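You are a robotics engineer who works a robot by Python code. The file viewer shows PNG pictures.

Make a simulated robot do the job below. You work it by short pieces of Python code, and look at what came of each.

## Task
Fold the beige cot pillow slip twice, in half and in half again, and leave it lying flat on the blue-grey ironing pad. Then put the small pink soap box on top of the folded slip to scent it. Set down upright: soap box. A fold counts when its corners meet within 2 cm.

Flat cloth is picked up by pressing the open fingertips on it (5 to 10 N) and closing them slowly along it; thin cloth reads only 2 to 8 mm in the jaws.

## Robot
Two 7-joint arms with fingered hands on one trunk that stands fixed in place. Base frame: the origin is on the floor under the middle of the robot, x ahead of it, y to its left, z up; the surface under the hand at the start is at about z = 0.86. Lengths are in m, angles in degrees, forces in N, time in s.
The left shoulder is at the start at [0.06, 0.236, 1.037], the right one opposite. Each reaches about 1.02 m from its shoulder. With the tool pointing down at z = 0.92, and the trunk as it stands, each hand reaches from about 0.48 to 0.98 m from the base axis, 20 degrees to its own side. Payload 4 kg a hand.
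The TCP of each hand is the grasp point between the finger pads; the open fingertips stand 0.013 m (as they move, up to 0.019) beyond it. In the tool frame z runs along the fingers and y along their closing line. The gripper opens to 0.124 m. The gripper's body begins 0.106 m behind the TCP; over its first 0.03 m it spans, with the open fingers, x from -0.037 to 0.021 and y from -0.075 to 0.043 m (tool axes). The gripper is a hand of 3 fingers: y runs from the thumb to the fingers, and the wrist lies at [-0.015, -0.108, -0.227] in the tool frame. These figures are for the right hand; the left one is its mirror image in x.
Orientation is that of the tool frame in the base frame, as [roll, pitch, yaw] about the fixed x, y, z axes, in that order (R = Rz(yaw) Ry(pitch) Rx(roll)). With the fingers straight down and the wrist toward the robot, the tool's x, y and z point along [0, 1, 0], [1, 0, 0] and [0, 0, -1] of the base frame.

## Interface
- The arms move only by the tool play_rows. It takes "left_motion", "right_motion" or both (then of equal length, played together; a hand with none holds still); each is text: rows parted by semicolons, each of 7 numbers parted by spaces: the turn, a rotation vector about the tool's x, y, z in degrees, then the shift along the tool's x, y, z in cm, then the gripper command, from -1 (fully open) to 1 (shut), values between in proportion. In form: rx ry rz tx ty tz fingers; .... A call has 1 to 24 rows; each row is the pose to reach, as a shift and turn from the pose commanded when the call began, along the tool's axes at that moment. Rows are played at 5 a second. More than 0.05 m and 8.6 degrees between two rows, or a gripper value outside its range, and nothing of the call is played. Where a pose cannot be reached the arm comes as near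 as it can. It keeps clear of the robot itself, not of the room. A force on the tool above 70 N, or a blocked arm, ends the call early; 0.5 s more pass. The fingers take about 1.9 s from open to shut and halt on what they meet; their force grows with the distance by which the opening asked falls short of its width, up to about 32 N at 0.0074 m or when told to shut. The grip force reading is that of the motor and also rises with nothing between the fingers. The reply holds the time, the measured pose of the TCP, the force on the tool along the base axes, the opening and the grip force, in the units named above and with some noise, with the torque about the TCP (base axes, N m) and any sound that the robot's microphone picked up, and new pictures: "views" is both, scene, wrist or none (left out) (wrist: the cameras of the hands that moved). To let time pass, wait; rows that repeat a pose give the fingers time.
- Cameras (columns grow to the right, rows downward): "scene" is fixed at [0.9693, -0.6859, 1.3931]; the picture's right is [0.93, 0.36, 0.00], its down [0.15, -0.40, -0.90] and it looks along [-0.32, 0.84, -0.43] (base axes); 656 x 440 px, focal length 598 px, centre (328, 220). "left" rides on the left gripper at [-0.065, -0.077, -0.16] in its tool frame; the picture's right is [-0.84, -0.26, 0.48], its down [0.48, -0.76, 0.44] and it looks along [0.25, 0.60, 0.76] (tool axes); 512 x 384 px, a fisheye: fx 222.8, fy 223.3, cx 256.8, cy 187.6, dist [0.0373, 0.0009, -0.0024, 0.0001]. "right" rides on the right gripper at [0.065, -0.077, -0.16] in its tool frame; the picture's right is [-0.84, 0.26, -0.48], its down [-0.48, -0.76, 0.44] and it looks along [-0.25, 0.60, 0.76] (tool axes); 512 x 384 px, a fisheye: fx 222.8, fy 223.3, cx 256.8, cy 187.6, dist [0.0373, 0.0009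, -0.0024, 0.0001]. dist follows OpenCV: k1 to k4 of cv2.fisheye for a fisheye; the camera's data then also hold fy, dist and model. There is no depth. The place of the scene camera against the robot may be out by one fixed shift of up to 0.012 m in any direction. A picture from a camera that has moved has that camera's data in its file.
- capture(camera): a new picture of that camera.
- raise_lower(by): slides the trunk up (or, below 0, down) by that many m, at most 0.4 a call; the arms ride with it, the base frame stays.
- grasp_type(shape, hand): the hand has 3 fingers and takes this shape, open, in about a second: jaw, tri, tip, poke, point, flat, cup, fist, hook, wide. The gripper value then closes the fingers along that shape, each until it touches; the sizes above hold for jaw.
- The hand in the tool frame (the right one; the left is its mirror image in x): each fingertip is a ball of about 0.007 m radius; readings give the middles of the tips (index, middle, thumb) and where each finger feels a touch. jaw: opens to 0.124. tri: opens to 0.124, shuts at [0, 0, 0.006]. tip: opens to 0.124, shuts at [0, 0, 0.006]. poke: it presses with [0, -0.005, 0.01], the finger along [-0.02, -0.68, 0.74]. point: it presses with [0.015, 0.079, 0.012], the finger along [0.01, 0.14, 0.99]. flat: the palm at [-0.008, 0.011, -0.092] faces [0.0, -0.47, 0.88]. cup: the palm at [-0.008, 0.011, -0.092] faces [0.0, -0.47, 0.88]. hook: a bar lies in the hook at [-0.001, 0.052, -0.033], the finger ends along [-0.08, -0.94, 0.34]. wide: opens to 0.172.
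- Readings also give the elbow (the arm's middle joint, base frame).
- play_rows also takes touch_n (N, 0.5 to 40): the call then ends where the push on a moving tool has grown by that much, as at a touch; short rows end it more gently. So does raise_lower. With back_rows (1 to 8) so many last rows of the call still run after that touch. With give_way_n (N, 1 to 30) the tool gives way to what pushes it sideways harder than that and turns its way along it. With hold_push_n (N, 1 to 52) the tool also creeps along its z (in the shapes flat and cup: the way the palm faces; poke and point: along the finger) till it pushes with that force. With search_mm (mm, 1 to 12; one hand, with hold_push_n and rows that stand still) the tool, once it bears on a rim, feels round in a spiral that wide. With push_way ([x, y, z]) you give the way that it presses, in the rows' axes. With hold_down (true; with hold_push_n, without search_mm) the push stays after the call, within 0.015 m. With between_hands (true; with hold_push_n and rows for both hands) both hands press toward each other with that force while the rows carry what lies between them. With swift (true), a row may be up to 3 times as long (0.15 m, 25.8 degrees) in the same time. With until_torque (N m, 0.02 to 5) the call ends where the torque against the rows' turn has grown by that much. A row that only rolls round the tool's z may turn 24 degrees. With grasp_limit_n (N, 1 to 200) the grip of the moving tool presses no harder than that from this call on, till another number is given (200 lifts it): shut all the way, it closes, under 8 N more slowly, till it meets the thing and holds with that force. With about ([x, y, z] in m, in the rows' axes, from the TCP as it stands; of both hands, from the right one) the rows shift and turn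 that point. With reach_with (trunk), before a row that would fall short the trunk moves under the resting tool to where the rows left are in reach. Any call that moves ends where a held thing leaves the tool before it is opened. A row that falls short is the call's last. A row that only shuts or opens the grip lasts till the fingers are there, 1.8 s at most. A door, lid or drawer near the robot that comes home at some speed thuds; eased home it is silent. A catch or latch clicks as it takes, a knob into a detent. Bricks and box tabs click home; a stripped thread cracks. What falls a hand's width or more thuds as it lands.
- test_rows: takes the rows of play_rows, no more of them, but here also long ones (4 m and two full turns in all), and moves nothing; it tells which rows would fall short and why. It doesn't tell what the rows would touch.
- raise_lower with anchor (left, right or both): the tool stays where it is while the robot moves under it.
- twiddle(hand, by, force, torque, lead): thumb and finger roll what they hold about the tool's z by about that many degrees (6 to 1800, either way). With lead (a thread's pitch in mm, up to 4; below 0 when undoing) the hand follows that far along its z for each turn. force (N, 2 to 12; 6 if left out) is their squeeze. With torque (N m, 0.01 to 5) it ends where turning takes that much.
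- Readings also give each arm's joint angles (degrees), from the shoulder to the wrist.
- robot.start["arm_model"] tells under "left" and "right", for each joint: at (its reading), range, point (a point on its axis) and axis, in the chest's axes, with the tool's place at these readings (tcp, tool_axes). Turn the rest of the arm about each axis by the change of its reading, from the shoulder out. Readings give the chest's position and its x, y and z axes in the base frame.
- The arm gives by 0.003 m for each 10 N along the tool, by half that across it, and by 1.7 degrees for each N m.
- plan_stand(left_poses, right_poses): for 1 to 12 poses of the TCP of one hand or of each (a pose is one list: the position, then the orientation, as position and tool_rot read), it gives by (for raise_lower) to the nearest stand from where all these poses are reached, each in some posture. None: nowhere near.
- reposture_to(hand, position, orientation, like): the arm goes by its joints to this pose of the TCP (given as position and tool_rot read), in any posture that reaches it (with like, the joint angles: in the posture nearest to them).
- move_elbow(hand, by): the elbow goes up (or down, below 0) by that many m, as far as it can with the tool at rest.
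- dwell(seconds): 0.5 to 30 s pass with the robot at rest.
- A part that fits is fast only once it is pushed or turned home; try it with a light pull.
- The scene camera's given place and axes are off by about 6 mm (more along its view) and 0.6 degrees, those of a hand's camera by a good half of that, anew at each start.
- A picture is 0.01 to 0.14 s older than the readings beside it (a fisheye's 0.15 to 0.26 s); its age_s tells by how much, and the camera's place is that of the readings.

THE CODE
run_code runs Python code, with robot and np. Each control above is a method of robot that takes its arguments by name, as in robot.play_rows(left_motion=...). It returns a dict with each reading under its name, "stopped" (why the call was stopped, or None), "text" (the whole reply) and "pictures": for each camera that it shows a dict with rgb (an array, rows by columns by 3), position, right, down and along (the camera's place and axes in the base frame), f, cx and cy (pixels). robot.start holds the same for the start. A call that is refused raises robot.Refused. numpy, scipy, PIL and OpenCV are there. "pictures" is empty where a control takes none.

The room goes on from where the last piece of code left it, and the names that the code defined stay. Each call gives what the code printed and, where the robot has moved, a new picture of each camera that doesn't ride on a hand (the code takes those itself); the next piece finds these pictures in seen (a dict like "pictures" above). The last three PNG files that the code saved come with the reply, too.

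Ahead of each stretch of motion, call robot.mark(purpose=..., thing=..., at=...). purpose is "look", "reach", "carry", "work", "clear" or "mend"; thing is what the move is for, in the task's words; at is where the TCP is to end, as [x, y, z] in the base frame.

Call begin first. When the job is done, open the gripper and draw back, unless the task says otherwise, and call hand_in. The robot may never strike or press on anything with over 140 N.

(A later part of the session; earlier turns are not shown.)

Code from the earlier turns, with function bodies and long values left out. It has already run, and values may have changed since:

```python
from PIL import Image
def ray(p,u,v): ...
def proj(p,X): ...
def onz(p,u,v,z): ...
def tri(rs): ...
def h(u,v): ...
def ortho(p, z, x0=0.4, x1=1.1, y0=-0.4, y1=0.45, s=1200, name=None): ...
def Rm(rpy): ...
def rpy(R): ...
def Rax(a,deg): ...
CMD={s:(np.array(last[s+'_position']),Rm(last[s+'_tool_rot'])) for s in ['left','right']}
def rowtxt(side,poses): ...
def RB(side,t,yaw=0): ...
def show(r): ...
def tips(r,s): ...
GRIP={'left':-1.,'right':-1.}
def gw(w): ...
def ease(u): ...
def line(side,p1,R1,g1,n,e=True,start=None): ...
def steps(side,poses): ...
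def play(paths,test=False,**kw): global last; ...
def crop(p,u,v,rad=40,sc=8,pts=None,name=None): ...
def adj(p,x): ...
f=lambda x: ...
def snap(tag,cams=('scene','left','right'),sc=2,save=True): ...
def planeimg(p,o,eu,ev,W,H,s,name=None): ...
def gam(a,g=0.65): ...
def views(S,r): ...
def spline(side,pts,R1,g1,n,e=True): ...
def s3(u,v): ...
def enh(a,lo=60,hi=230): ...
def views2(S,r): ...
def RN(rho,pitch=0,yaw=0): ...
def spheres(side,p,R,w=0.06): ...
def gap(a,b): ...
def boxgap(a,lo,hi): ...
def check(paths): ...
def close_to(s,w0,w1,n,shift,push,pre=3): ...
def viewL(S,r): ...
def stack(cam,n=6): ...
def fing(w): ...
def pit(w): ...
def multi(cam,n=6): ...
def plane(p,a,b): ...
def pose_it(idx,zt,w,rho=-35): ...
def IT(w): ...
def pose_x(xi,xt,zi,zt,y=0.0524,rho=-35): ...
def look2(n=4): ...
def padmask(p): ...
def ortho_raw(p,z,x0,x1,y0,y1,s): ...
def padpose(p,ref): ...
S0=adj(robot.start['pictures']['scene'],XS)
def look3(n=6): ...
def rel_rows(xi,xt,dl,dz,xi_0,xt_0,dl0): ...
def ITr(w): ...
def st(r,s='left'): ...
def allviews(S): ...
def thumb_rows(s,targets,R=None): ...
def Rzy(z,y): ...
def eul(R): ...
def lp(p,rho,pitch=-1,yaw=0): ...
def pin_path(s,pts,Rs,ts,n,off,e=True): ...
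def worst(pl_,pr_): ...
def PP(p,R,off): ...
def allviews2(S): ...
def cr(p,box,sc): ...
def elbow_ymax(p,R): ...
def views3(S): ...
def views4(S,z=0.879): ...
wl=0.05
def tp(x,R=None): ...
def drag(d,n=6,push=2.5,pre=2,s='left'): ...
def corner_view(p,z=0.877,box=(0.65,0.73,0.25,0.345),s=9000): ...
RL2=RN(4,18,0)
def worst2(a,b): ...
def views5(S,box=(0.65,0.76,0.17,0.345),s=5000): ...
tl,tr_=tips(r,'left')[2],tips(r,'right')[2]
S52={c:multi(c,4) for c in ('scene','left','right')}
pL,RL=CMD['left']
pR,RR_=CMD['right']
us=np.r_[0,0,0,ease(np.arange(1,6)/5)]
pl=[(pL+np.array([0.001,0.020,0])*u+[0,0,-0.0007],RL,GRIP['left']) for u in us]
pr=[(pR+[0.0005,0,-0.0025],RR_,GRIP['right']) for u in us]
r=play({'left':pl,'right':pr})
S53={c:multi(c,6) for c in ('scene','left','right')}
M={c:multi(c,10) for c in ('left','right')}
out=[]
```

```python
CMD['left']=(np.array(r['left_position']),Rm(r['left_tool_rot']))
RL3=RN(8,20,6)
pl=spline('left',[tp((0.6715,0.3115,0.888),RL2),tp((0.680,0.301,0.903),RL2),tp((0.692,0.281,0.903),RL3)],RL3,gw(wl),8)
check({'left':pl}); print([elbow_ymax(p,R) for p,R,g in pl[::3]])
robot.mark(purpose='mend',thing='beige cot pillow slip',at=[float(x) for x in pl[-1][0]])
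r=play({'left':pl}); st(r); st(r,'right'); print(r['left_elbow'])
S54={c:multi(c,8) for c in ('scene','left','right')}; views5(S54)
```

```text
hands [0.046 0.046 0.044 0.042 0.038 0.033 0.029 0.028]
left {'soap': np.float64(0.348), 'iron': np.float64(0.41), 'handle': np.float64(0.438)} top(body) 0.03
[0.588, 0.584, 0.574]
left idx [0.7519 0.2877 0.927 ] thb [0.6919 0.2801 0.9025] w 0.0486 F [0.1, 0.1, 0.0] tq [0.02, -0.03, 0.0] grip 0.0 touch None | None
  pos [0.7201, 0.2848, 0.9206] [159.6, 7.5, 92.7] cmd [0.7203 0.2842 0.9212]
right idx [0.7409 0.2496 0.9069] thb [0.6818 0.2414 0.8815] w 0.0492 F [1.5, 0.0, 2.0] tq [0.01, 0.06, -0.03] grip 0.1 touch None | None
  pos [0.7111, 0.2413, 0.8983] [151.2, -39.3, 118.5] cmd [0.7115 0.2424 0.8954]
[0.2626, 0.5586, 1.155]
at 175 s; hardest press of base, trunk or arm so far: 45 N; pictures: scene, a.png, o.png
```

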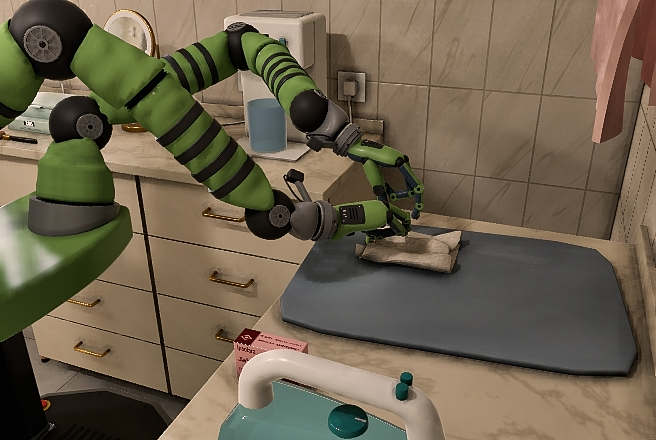

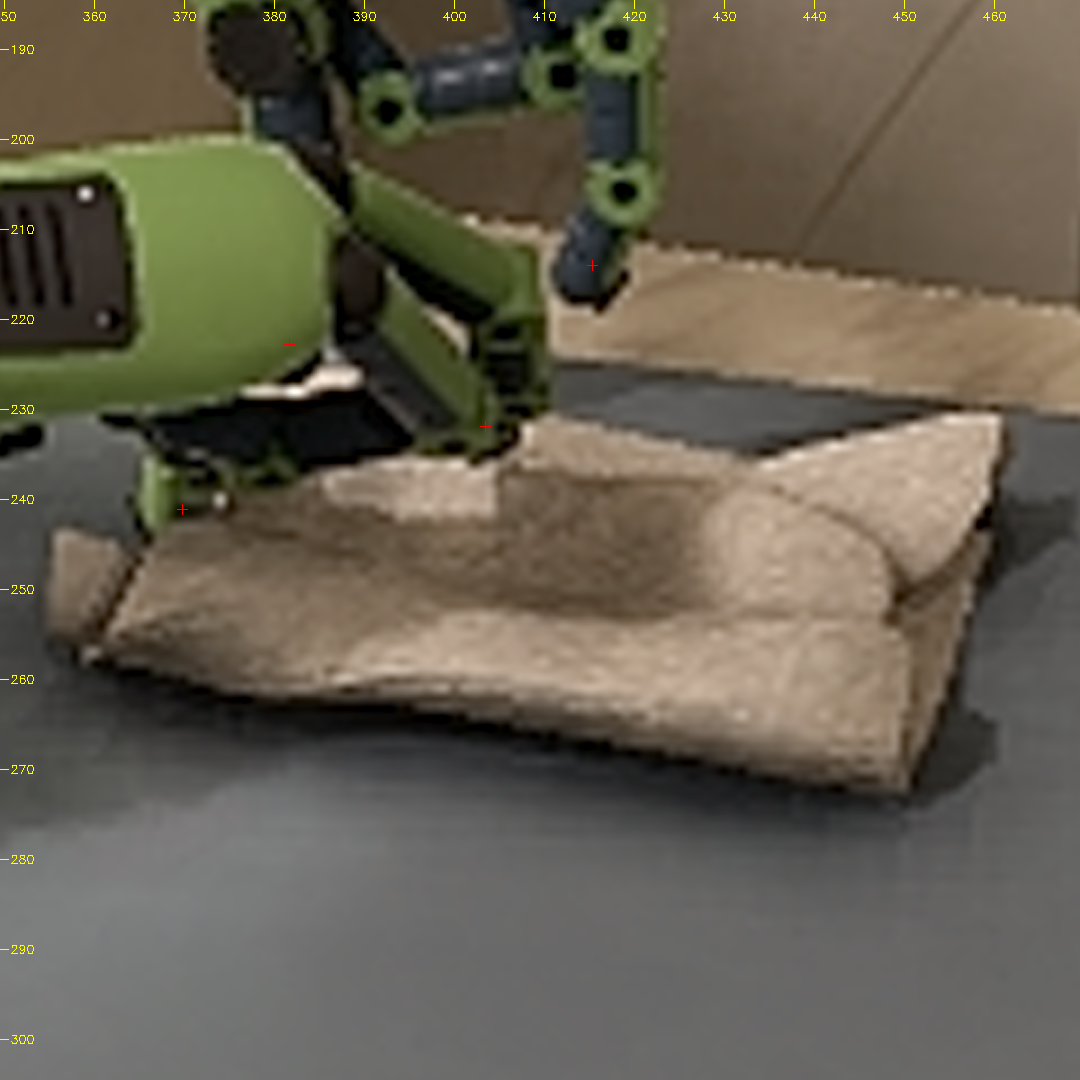

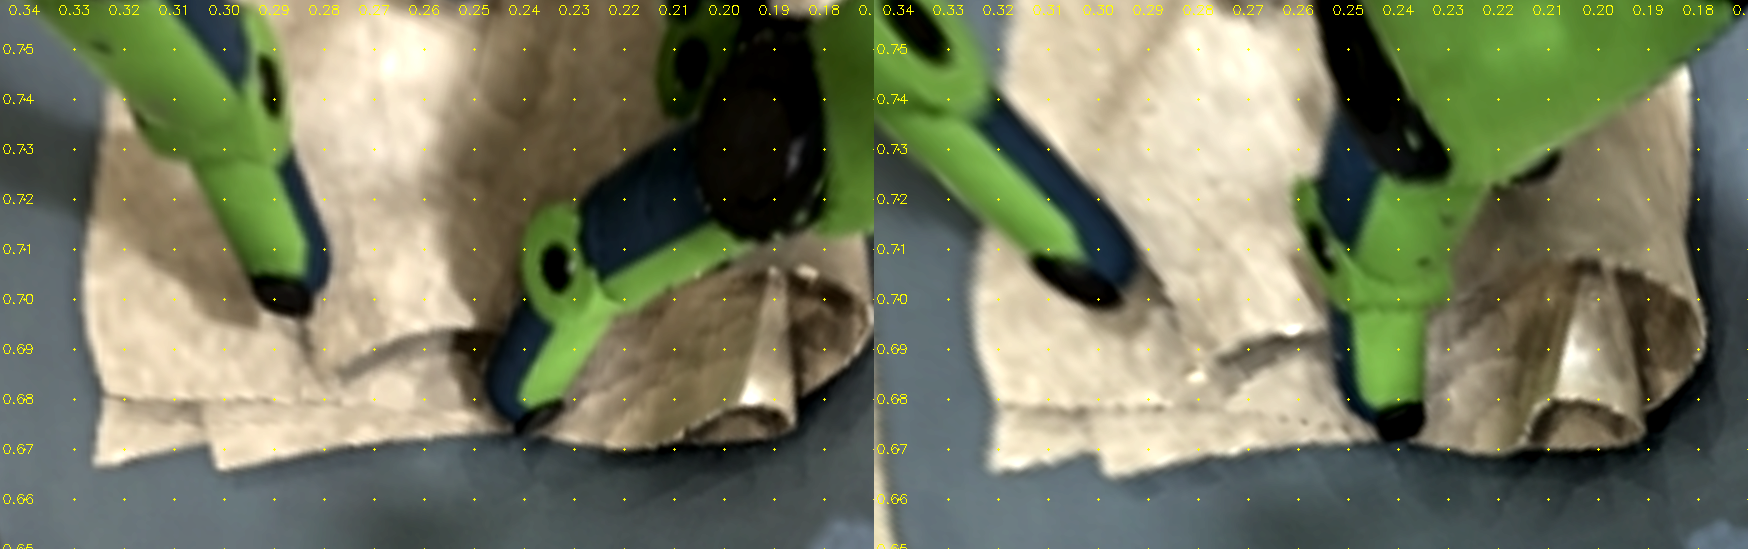

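```python
CMD['left']=(np.array(r['left_position']),Rm(r['left_tool_rot']))
tl=tips(r,'left')[2]; us=np.r_[ease(np.arange(1,6)/5),1]
tgt=np.array([0.6725,0.2905,0.8783])
pl=thumb_rows('left',[tl+(tgt-tl)*np.array([min(1,1.35*u),min(1,1.35*u),u]) for u in us])
robot.mark(purpose='mend',thing='beige cot pillow slip',at=[float(x) for x in pl[-1][0]+[0,0.022,0]])
r=play({'left':pl}); st(r); st(r,'right')
tl=tips(r,'left')[2]
if r['left_contact_force'][2]>1.2 and 0.669<tl[0]<0.6745:
    pL,RL=CMD['left']; pR,RR_=CMD['right']; us=ease(np.arange(1,7)/6)
    pl=[(pL+np.array([0.0,0.021,0])*u,RL,GRIP['left']) for u in us]
    pr=[(pR+np.array([0.0,0.021,0])*u+[0,0,0.0005],RR_,GRIP['right']) for u in us]
    check({'left':pl,'right':pr})
    r=play({'left':pl,'right':pr}); st(r); st(r,'right')
S55={c:multi(c,6) for c in ('scene','left','right')}; views5(S55)
```

```text
left idx [0.7334 0.2982 0.9029] thb [0.6734 0.2905 0.8783] w 0.0482 F [0.5, -0.3, 1.0] tq [0.0, 0.01, 0.03] grip 0.0 touch None | None
  pos [0.7016, 0.2953, 0.8964] [159.5, 7.5, 92.8] cmd [0.7007 0.2952 0.8964]
right idx [0.7409 0.2496 0.9068] thb [0.6818 0.2413 0.8814] w 0.0496 F [0.6, 0.1, 3.2] tq [-0.02, 0.05, -0.01] grip 0.0 touch None | None
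  pos [0.7111, 0.2412, 0.8982] [151.2, -39.3, 118.6] cmd [0.7115 0.2424 0.8954]
at 176 s; hardest press of base, trunk or arm so far: 45 N; pictures: scene, a.png, o.png
```

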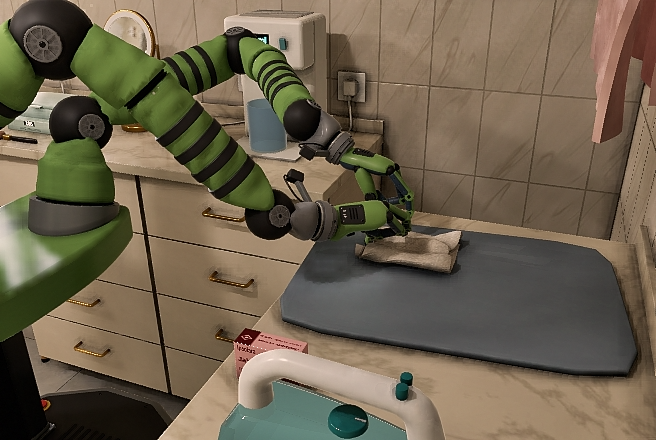

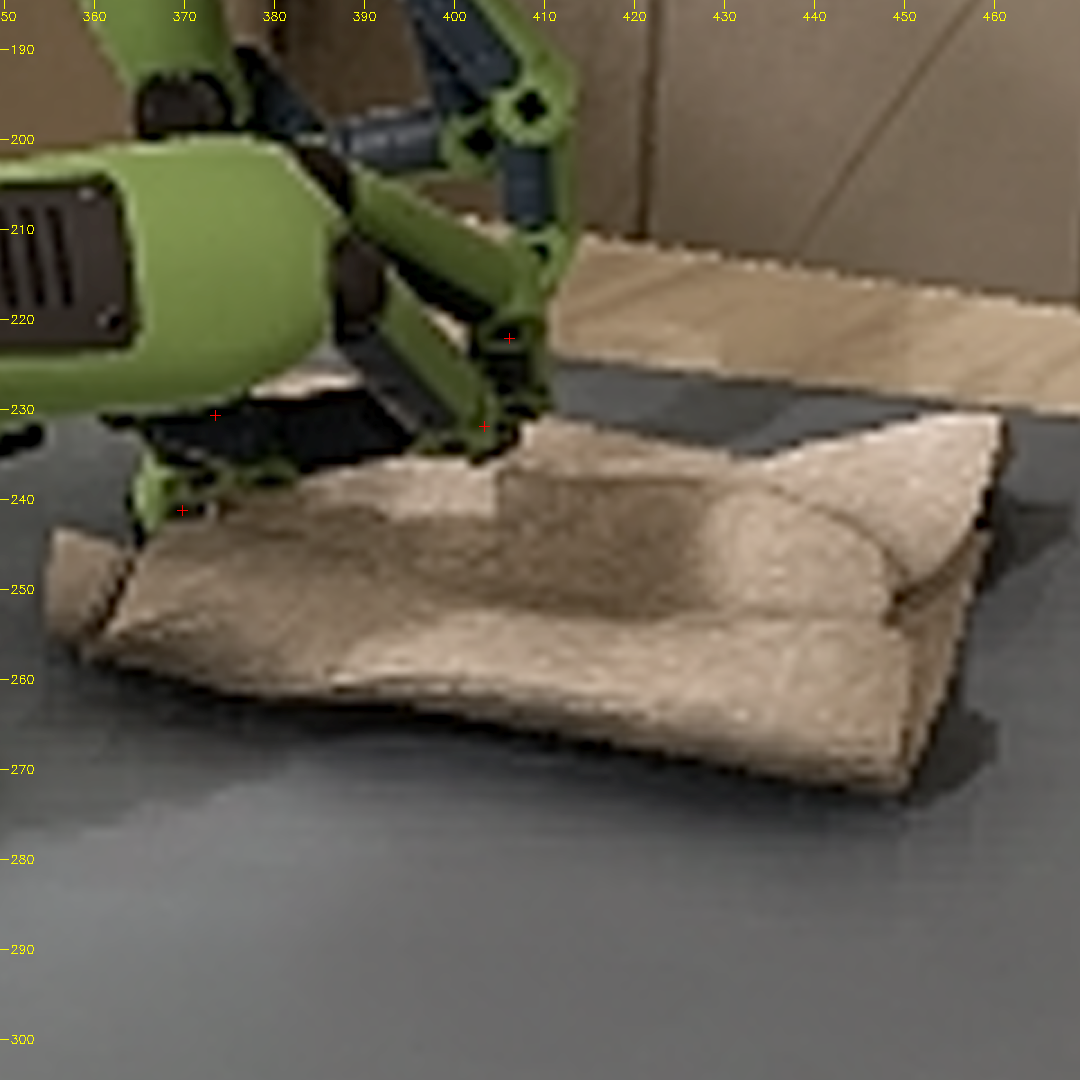

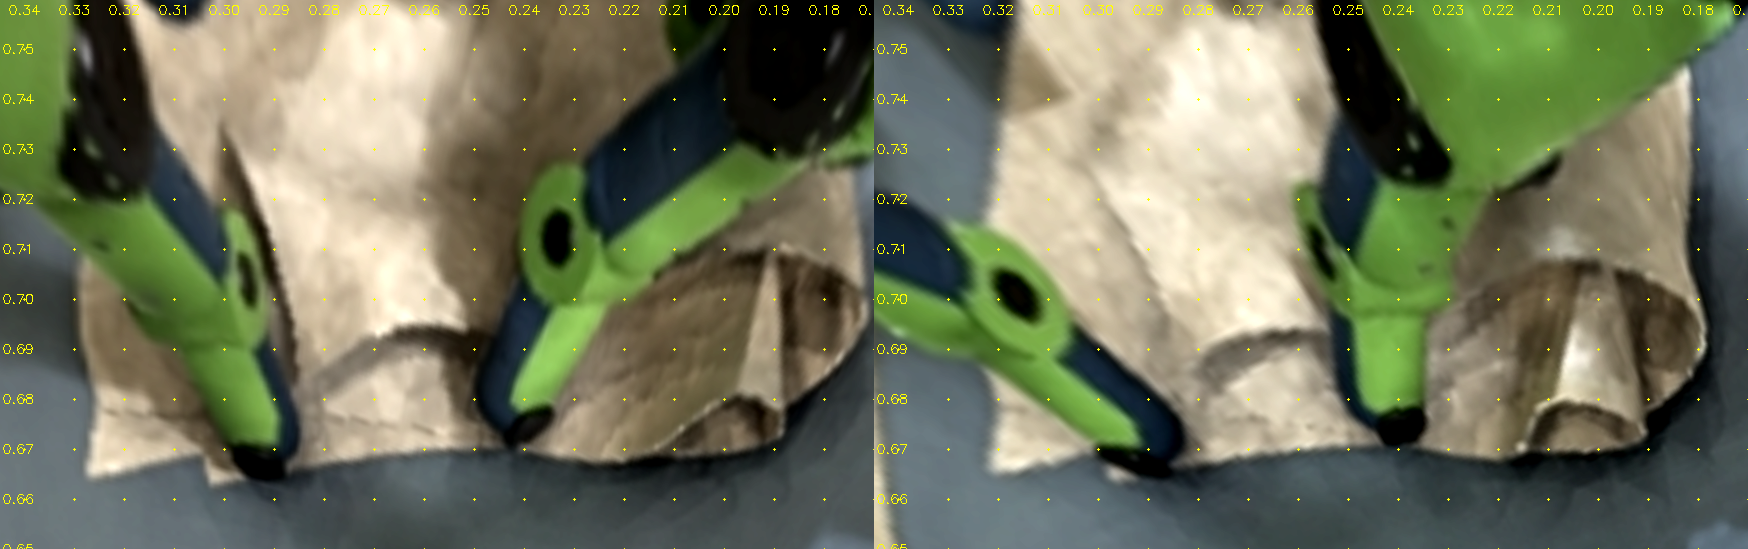

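```python
pL,RL=CMD['left']; pR,RR_=CMD['right']; us=np.r_[0,ease(np.arange(1,7)/6)]
pl=[(pL+np.array([0.0,0.021,0])*u+[-0.001,0,-0.001],RL,GRIP['left']) for u in us]
pr=[(pR+np.array([0.0,0.021,0])*u+[0,0,0.0005],RR_,GRIP['right']) for u in us]
r=play({'left':pl,'right':pr}); st(r); st(r,'right')
S56={c:multi(c,6) for c in ('scene','left','right')}; views5(S56,box=(0.65,0.76,0.18,0.355)); print(padpose(S56['scene'],S0))
```

```text
left idx [0.7316 0.3178 0.9021] thb [0.6713 0.3105 0.8777] w 0.0489 F [0.0, -1.4, 2.4] tq [-0.02, 0.1, 0.03] grip 0.1 touch None | None
  pos [0.6998, 0.3149, 0.8957] [159.6, 7.6, 92.7] cmd [0.6997 0.3162 0.8954]
right idx [0.7406 0.2702 0.9071] thb [0.6809 0.2615 0.8812] w 0.05 F [-0.2, -0.9, 2.6] tq [-0.03, 0.06, 0.01] grip 0.1 touch None | None
  pos [0.7108, 0.2618, 0.8986] [151.3, -39.2, 118.5] cmd [0.7115 0.2634 0.8959]
[1.92 0.86 1.22]
at 178 s; hardest press of base, trunk or arm so far: 45 N; pictures: scene, a.png, o.png
```

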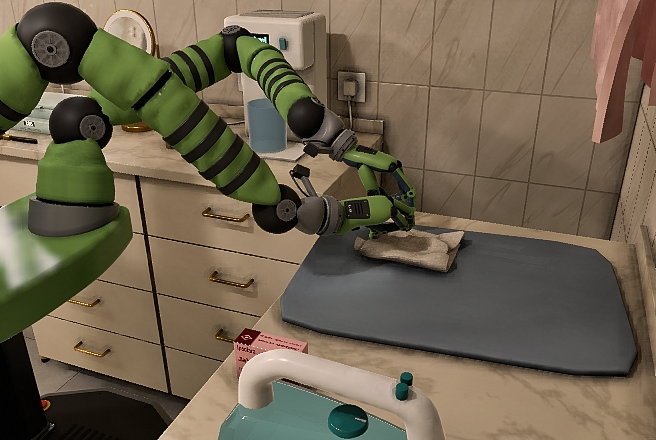

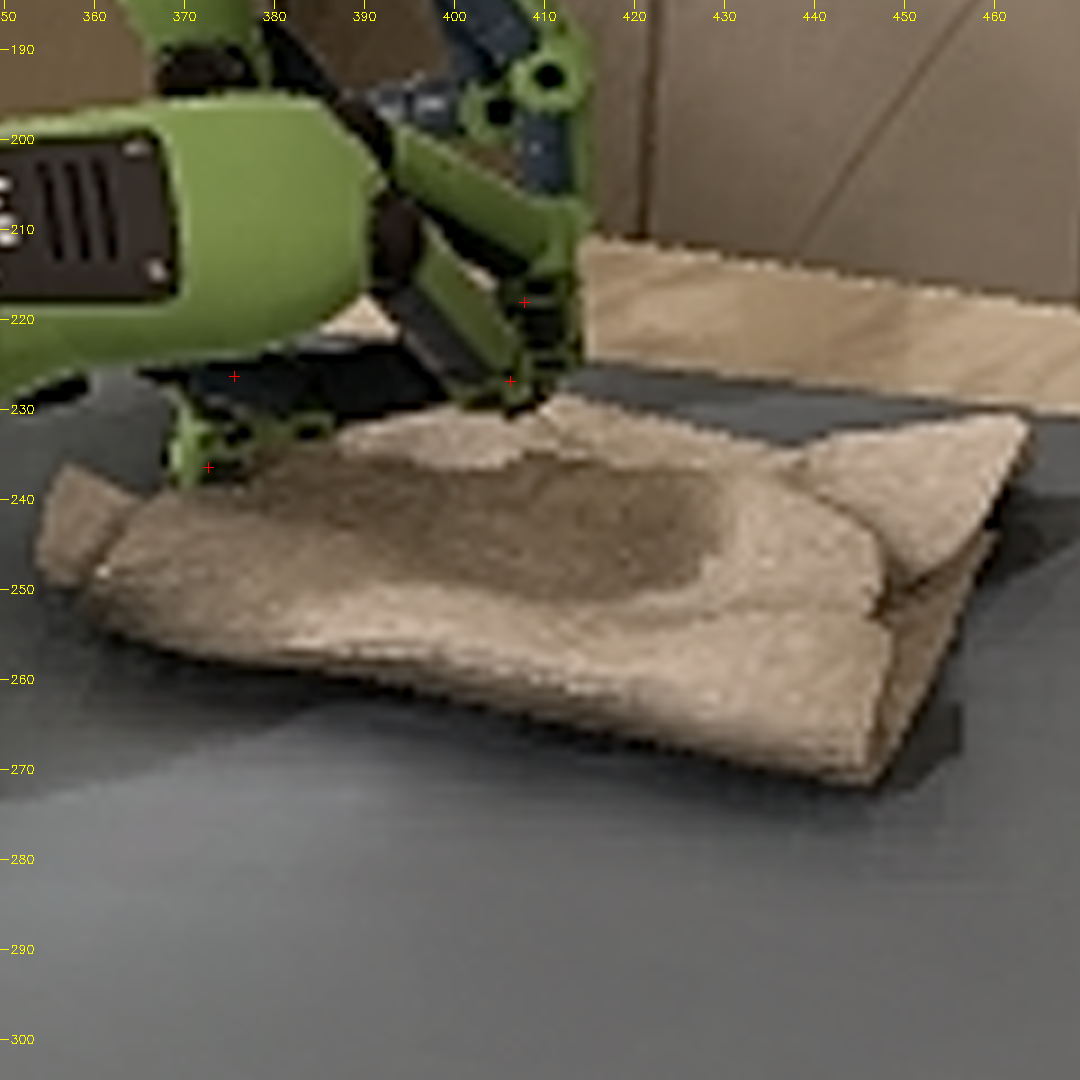

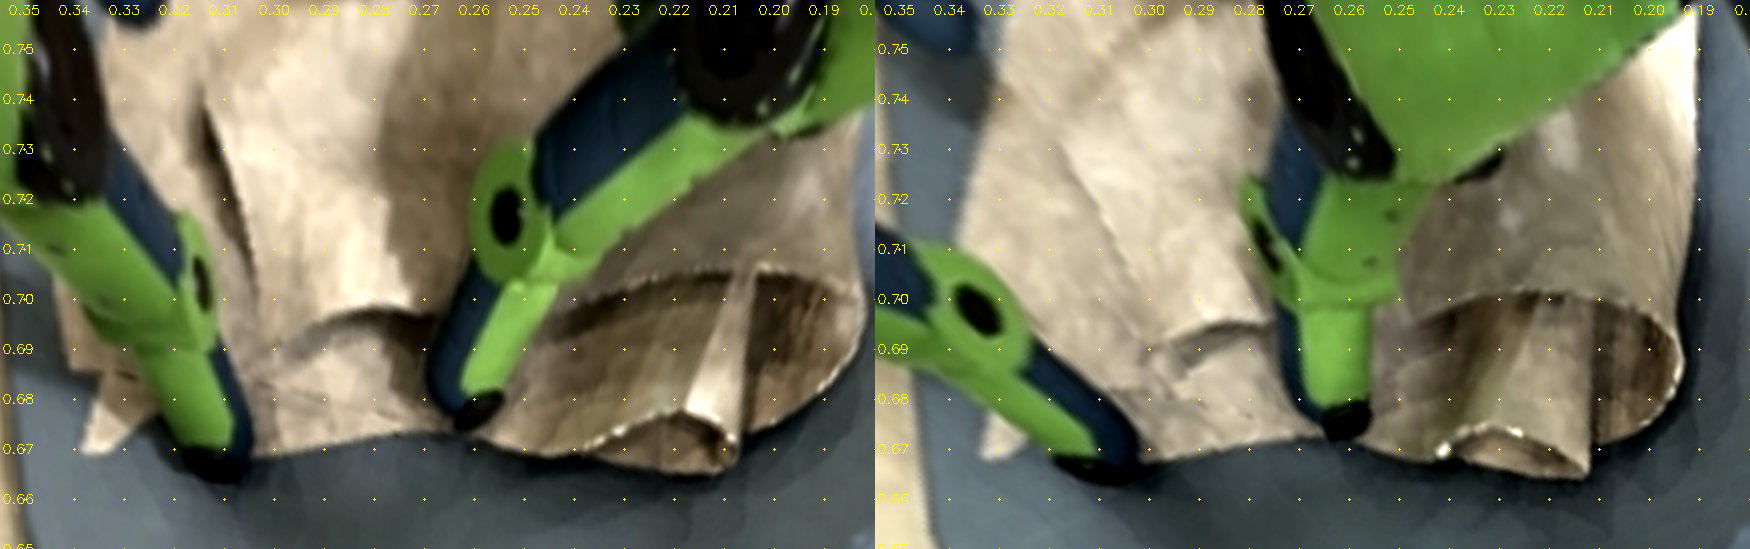

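```python
pR,RR_=CMD['right']; us=ease(np.arange(1,6)/5)
pr=[(pR+np.array([-0.002,-0.015,0])*u,RR_,GRIP['right']) for u in us]
robot.mark(purpose='mend',thing='beige cot pillow slip',at=[float(x) for x in pr[-1][0]])
r=play({'right':pr}); st(r); st(r,'right')
S57={c:multi(c,6) for c in ('scene','left','right')}; views5(S57,box=(0.65,0.76,0.18,0.355))
```

```text
left idx [0.7317 0.3178 0.9021] thb [0.6714 0.3105 0.8777] w 0.0487 F [0.7, -1.7, 3.0] tq [-0.08, 0.12, 0.02] grip 0.0 touch None | None
  pos [0.6999, 0.3149, 0.8957] [159.6, 7.6, 92.7] cmd [0.6997 0.3162 0.8954]
right idx [0.739  0.2562 0.9072] thb [0.6805 0.2476 0.8807] w 0.049 F [0.7, 1.2, 2.3] tq [0.02, 0.07, -0.03] grip 0.0 touch None | None
  pos [0.7092, 0.2478, 0.8986] [151.2, -39.3, 118.6] cmd [0.7095 0.2484 0.8959]
at 179 s; hardest press of base, trunk or arm so far: 45 N; pictures: scene, a.png, o.png
```

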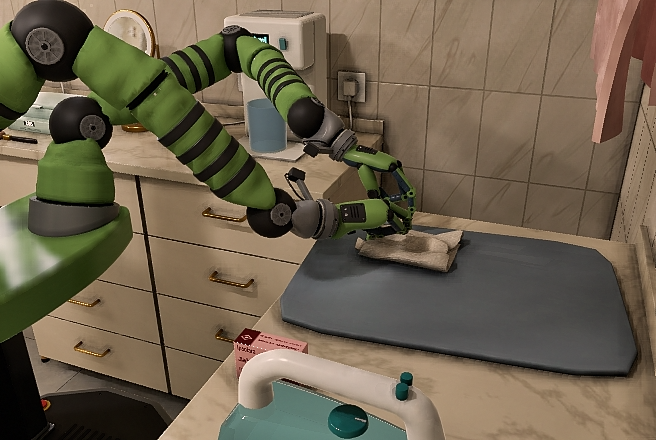

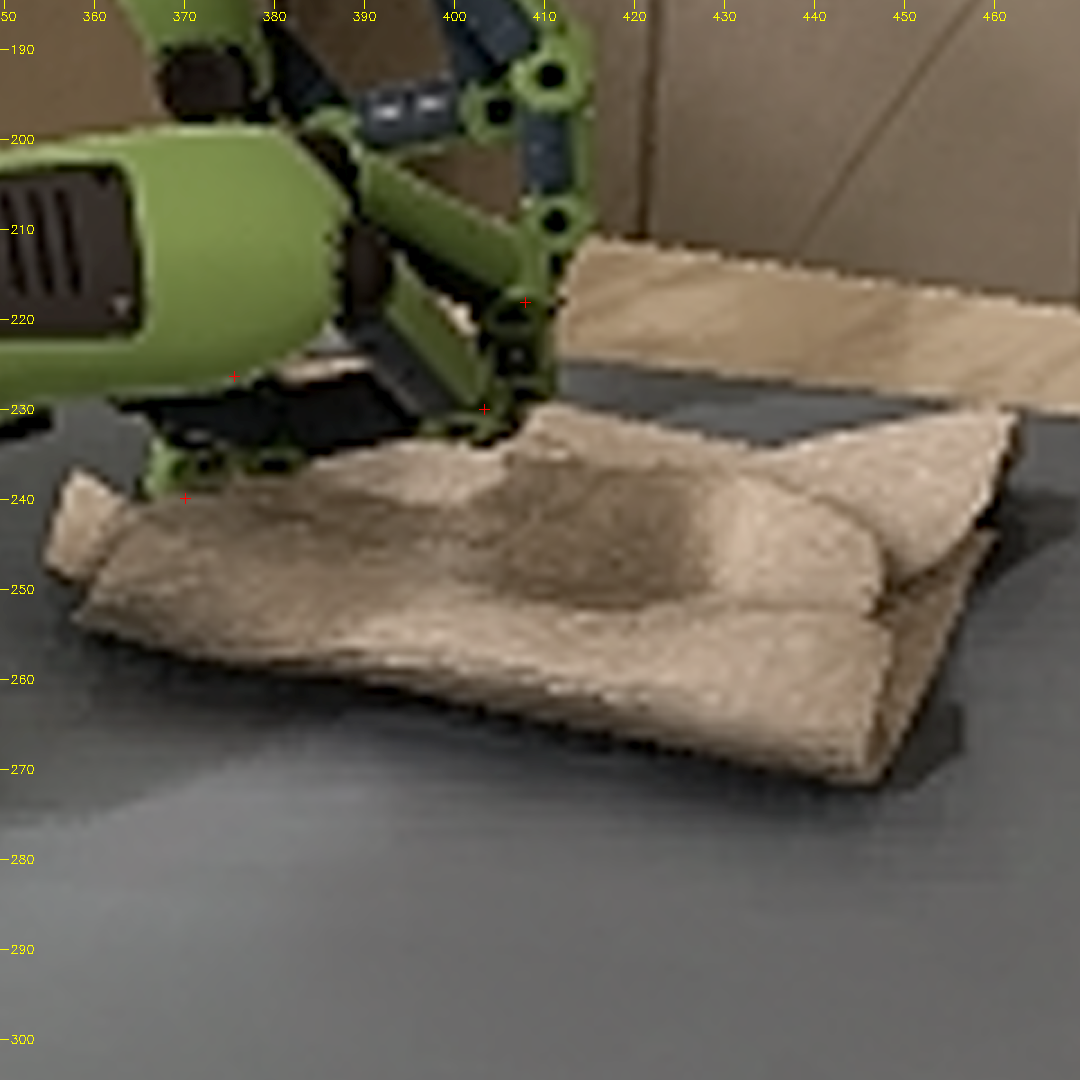

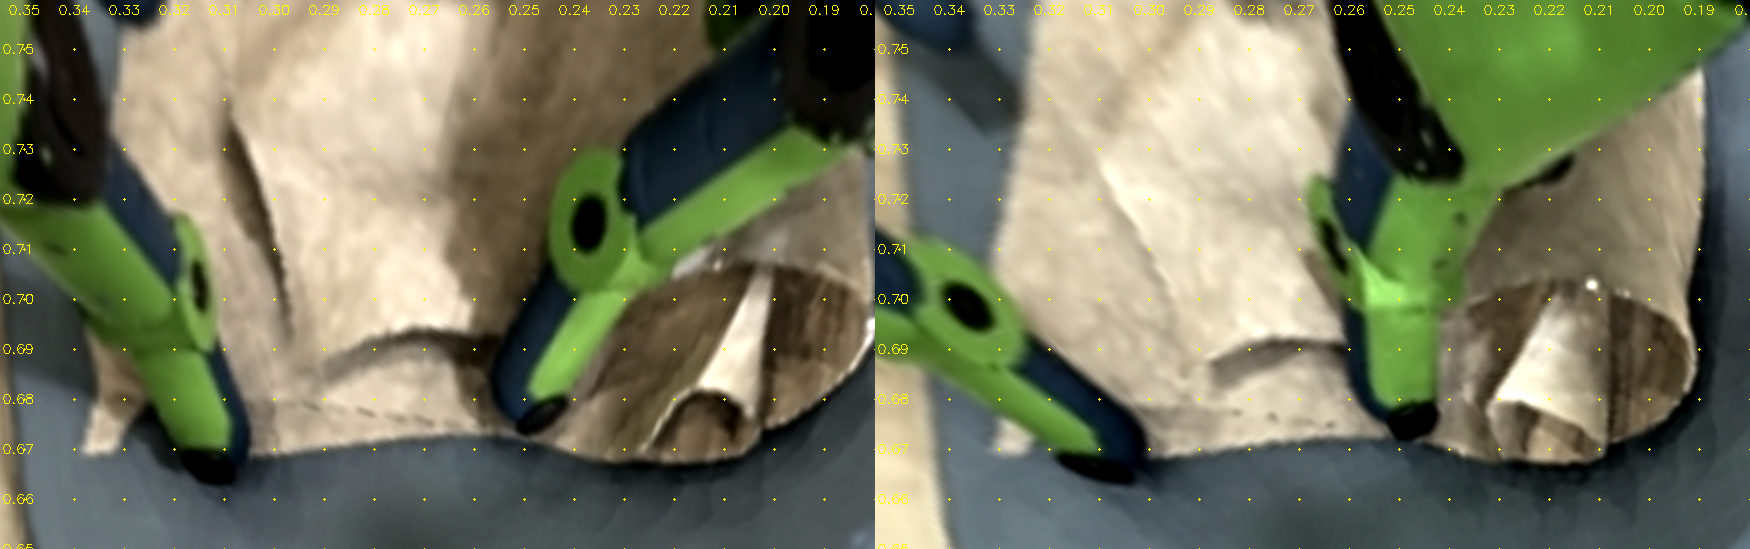

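```python
CMD['left']=(np.array(r['left_position']),Rm(r['left_tool_rot']))
R_=CMD['left'][1]
pl=spline('left',[tp((0.6715,0.3105,0.887),R_),tp((0.680,0.303,0.900),R_),tp((0.696,0.288,0.899),R_)],R_,gw(wl),7)
check({'left':pl})
robot.mark(purpose='mend',thing='beige cot pillow slip',at=[float(x) for x in pl[-1][0]])
r=play({'left':pl}); st(r); st(r,'right')
S58={c:multi(c,8) for c in ('scene','left','right')}; views5(S58,box=(0.65,0.76,0.18,0.355))
```

```text
hands [0.045 0.044 0.042 0.038 0.034 0.03  0.028]
left {'soap': np.float64(0.354), 'iron': np.float64(0.416), 'handle': np.float64(0.445)} top(body) 0.027
left idx [0.7559 0.2948 0.9222] thb [0.6961 0.2872 0.8984] w 0.0486 F [0.0, -0.2, 0.3] tq [0.0, 0.0, -0.03] grip 0.0 touch None | None
  pos [0.7241, 0.2919, 0.9159] [159.8, 7.5, 92.9] cmd [0.7243 0.291  0.9173]
right idx [0.7392 0.2561 0.9073] thb [0.6806 0.2475 0.8809] w 0.049 F [-0.9, 1.3, 2.2] tq [0.0, 0.08, 0.01] grip 0.1 touch None | None
  pos [0.7094, 0.2477, 0.8988] [151.3, -39.3, 118.5] cmd [0.7095 0.2484 0.8959]
at 181 s; hardest press of base, trunk or arm so far: 45 N; pictures: scene, a.png, o.png
```

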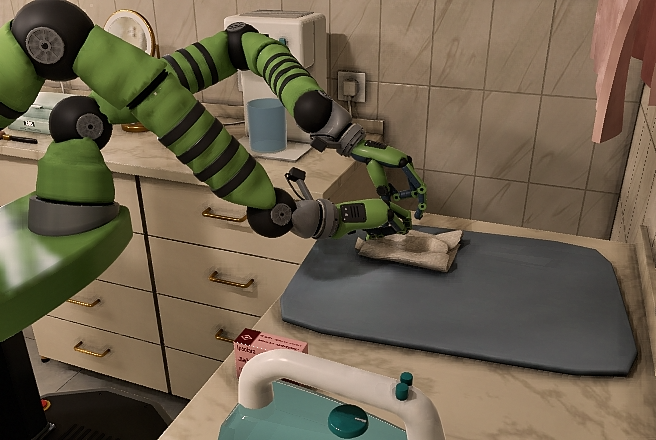

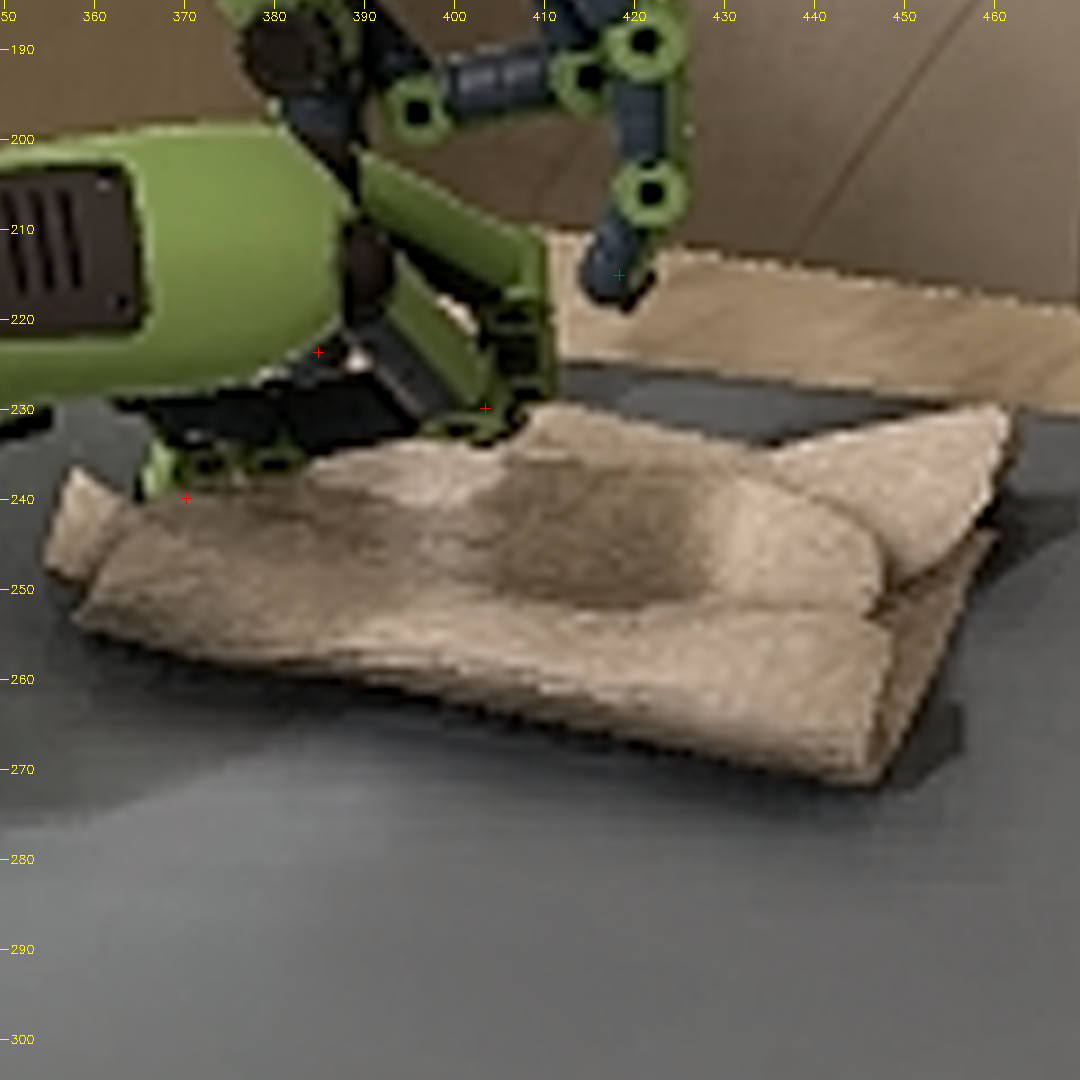

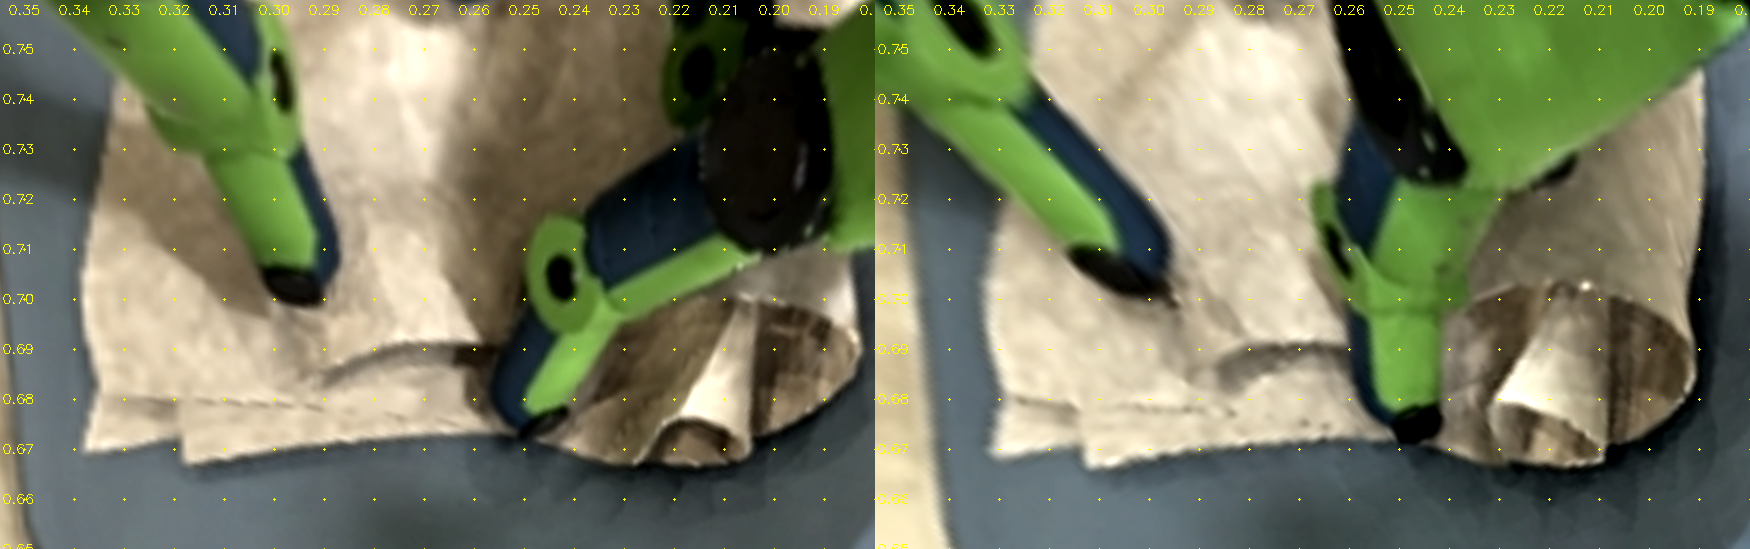

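```python
CMD['left']=(np.array(r['left_position']),Rm(r['left_tool_rot']))
tl=tips(r,'left')[2]; us=np.r_[ease(np.arange(1,6)/5),1]
tgt=np.array([0.6740,0.3075,0.8787])
pl=thumb_rows('left',[tl+(tgt-tl)*np.array([min(1,1.35*u),min(1,1.35*u),u]) for u in us])
pR,RR_=CMD['right']
pr=[(pR+np.array([0,0,0.0025])*min(1,2*u)+np.array([0,-0.004,0])*max(0,2*u-1),RR_,GRIP['right']) for u in us]
robot.mark(purpose='mend',thing='beige cot pillow slip',at=[float(x) for x in pl[-1][0]+[0,0.016,0]])
r=play({'left':pl,'right':pr}); st(r); st(r,'right')
S59={c:multi(c,6) for c in ('scene','left','right')}; views5(S59,box=(0.65,0.76,0.18,0.355))
```

```text
left idx [0.7343 0.3152 0.9061] thb [0.6745 0.3076 0.8823] w 0.0486 F [-0.2, 0.4, 1.0] tq [-0.02, 0.03, 0.0] grip 0.0 touch None | None
  pos [0.7025, 0.3123, 0.8998] [159.8, 7.5, 92.9] cmd [0.702  0.3122 0.8962]
right idx [0.7382 0.252  0.9093] thb [0.6788 0.2441 0.8835] w 0.0499 F [0.2, -0.4, -0.6] tq [0.01, -0.01, -0.01] grip 0.0 touch None | None
  pos [0.7084, 0.2436, 0.9007] [151.2, -39.3, 118.6] cmd [0.7095 0.2444 0.8984]
at 183 s; hardest press of base, trunk or arm so far: 45 N; pictures: scene, a.png, o.png
```

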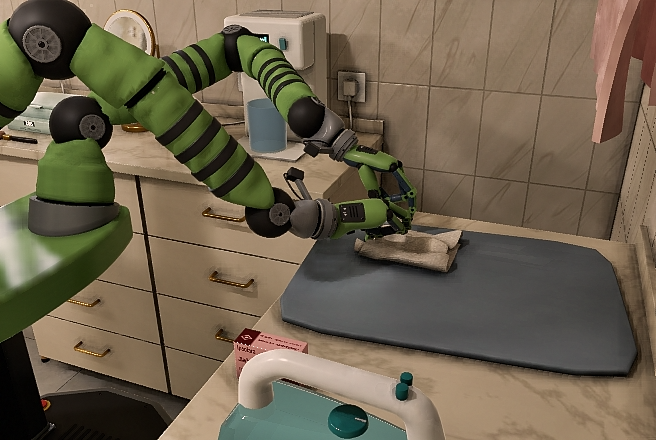

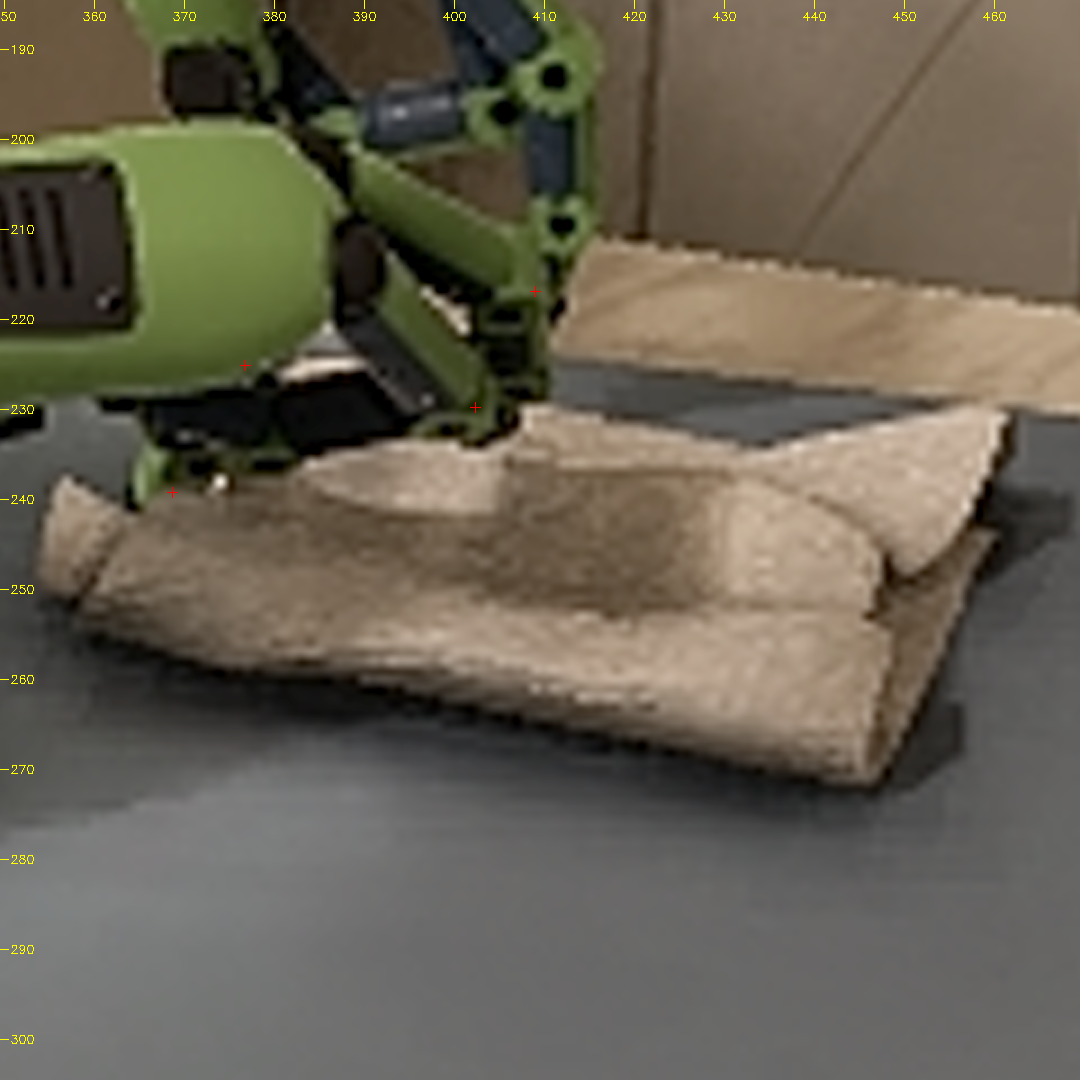

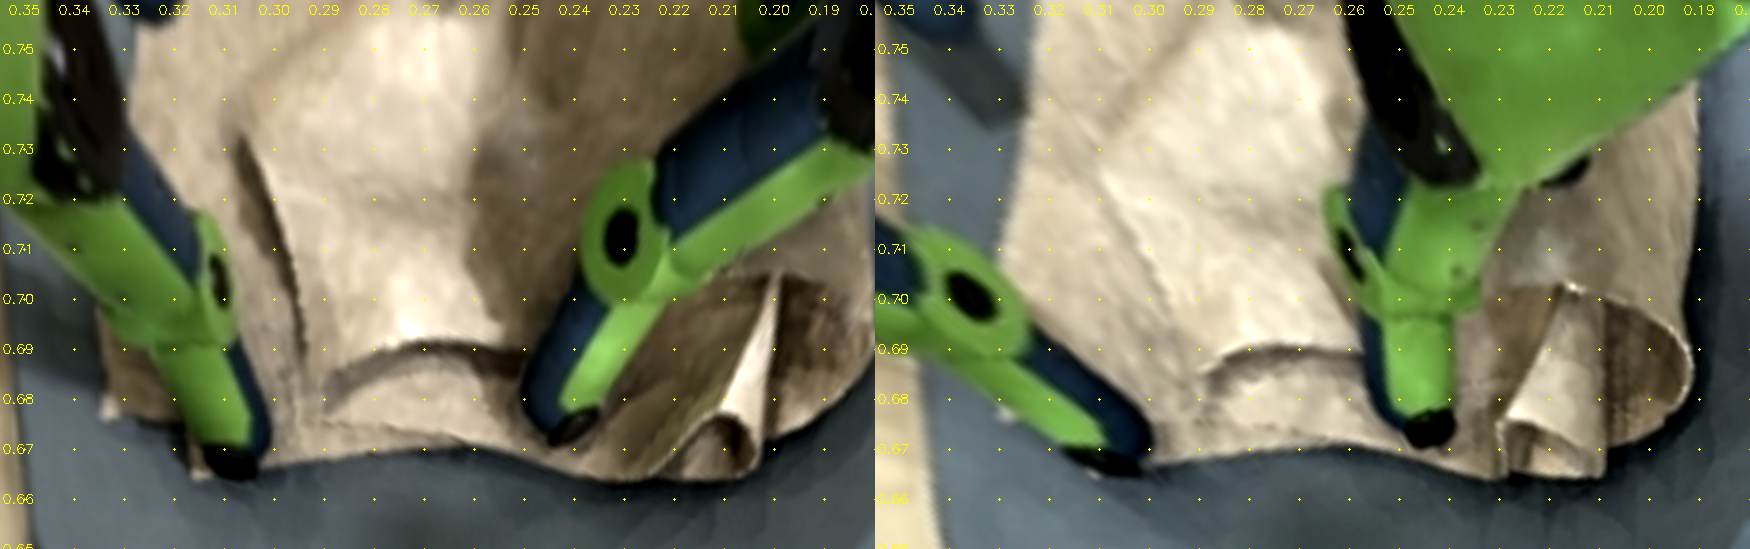

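```python
q=robot.capture(camera='left')['pictures']['left']
print(q['position'],S59['left']['position'],S57['left']['position'],S55['left']['position'],np.round(np.array(r['left_position'])+Rm(r['left_tool_rot'])@np.array([-0.065,-0.077,-0.16]),4))
print(r['text'])
out=[]
for S in (S58,S59):
    row=[]
    for c in ('left','right'):
        uv=proj(S[c],np.array([[0.675,0.315,0.877]]))[0]; x=crop(S[c],uv[0],uv[1],32,8).astype(float); row.append(np.clip((x-25)*1.7,0,255).astype(np.uint8))
    out.append(np.hstack(row))
Image.fromarray(np.vstack(out)).save('a.png')
```

```text
[0.5756 0.2578 1.0287] [0.5756 0.2578 1.0287] [0.5752 0.2613 1.0281] [0.5749 0.2419 1.0288] [0.5776 0.2576 1.0308]
time_s: 183.2
left_position: [0.7025, 0.3123, 0.8998]
left_tool_rot: [159.8, 7.5, 92.9]
left_contact_force: [-0.2, 0.4, 1.0]
left_torque: [-0.02, 0.03, 0.0]
left_width: 0.0486
left_grasp_force: 0.0
left_shape: tip
left_fingertips: [[0.0005, 0.0322, 0.005], [0.0093, -0.0073, -0.0577], [-0.001, -0.0326, 0.007]]
left_joint angles: [64.0, 54.8, 74.6, 116.6, 45.7, -44.7, -96.2]
left_elbow: [0.2406, 0.5771, 1.1471]
right_position: [0.7084, 0.2436, 0.9007]
right_tool_rot: [151.2, -39.3, 118.6]
right_contact_force: [0.2, -0.4, -0.6]
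right_torque: [0.01, -0.01, -0.01]
right_width: 0.0499
right_grasp_force: 0.0
right_shape: tip
right_fingertips: [[0.0001, 0.0317, 0.0049], [-0.0094, -0.007, -0.0582], [0.0004, -0.0334, 0.0074]]
right_joint angles: [-41.5, 60.9, -21.1, 91.4, -26.7, -34.7, 60.3]
right_elbow: [0.3427, -0.0748, 1.2709]
left joints allow a turn about the tool's z of: [210.0, -310.0]
right joints allow a turn about the tool's z of: [150.0, -140.0]
trunk travel left (down, up): [-0.4, 0.19]
chest position: [0.0029, 0.002, 1.0365]
chest axes: [[1.0, 0.0, -0.0023], [0.0, 1.0, -0.0015], [0.0023, 0.0015, 1.0]]
hardest press of base, trunk or arm so far: 45 N
stops so far: 1
at 183 s; hardest press of base, trunk or arm so far: 45 N; pictures: a.png
```

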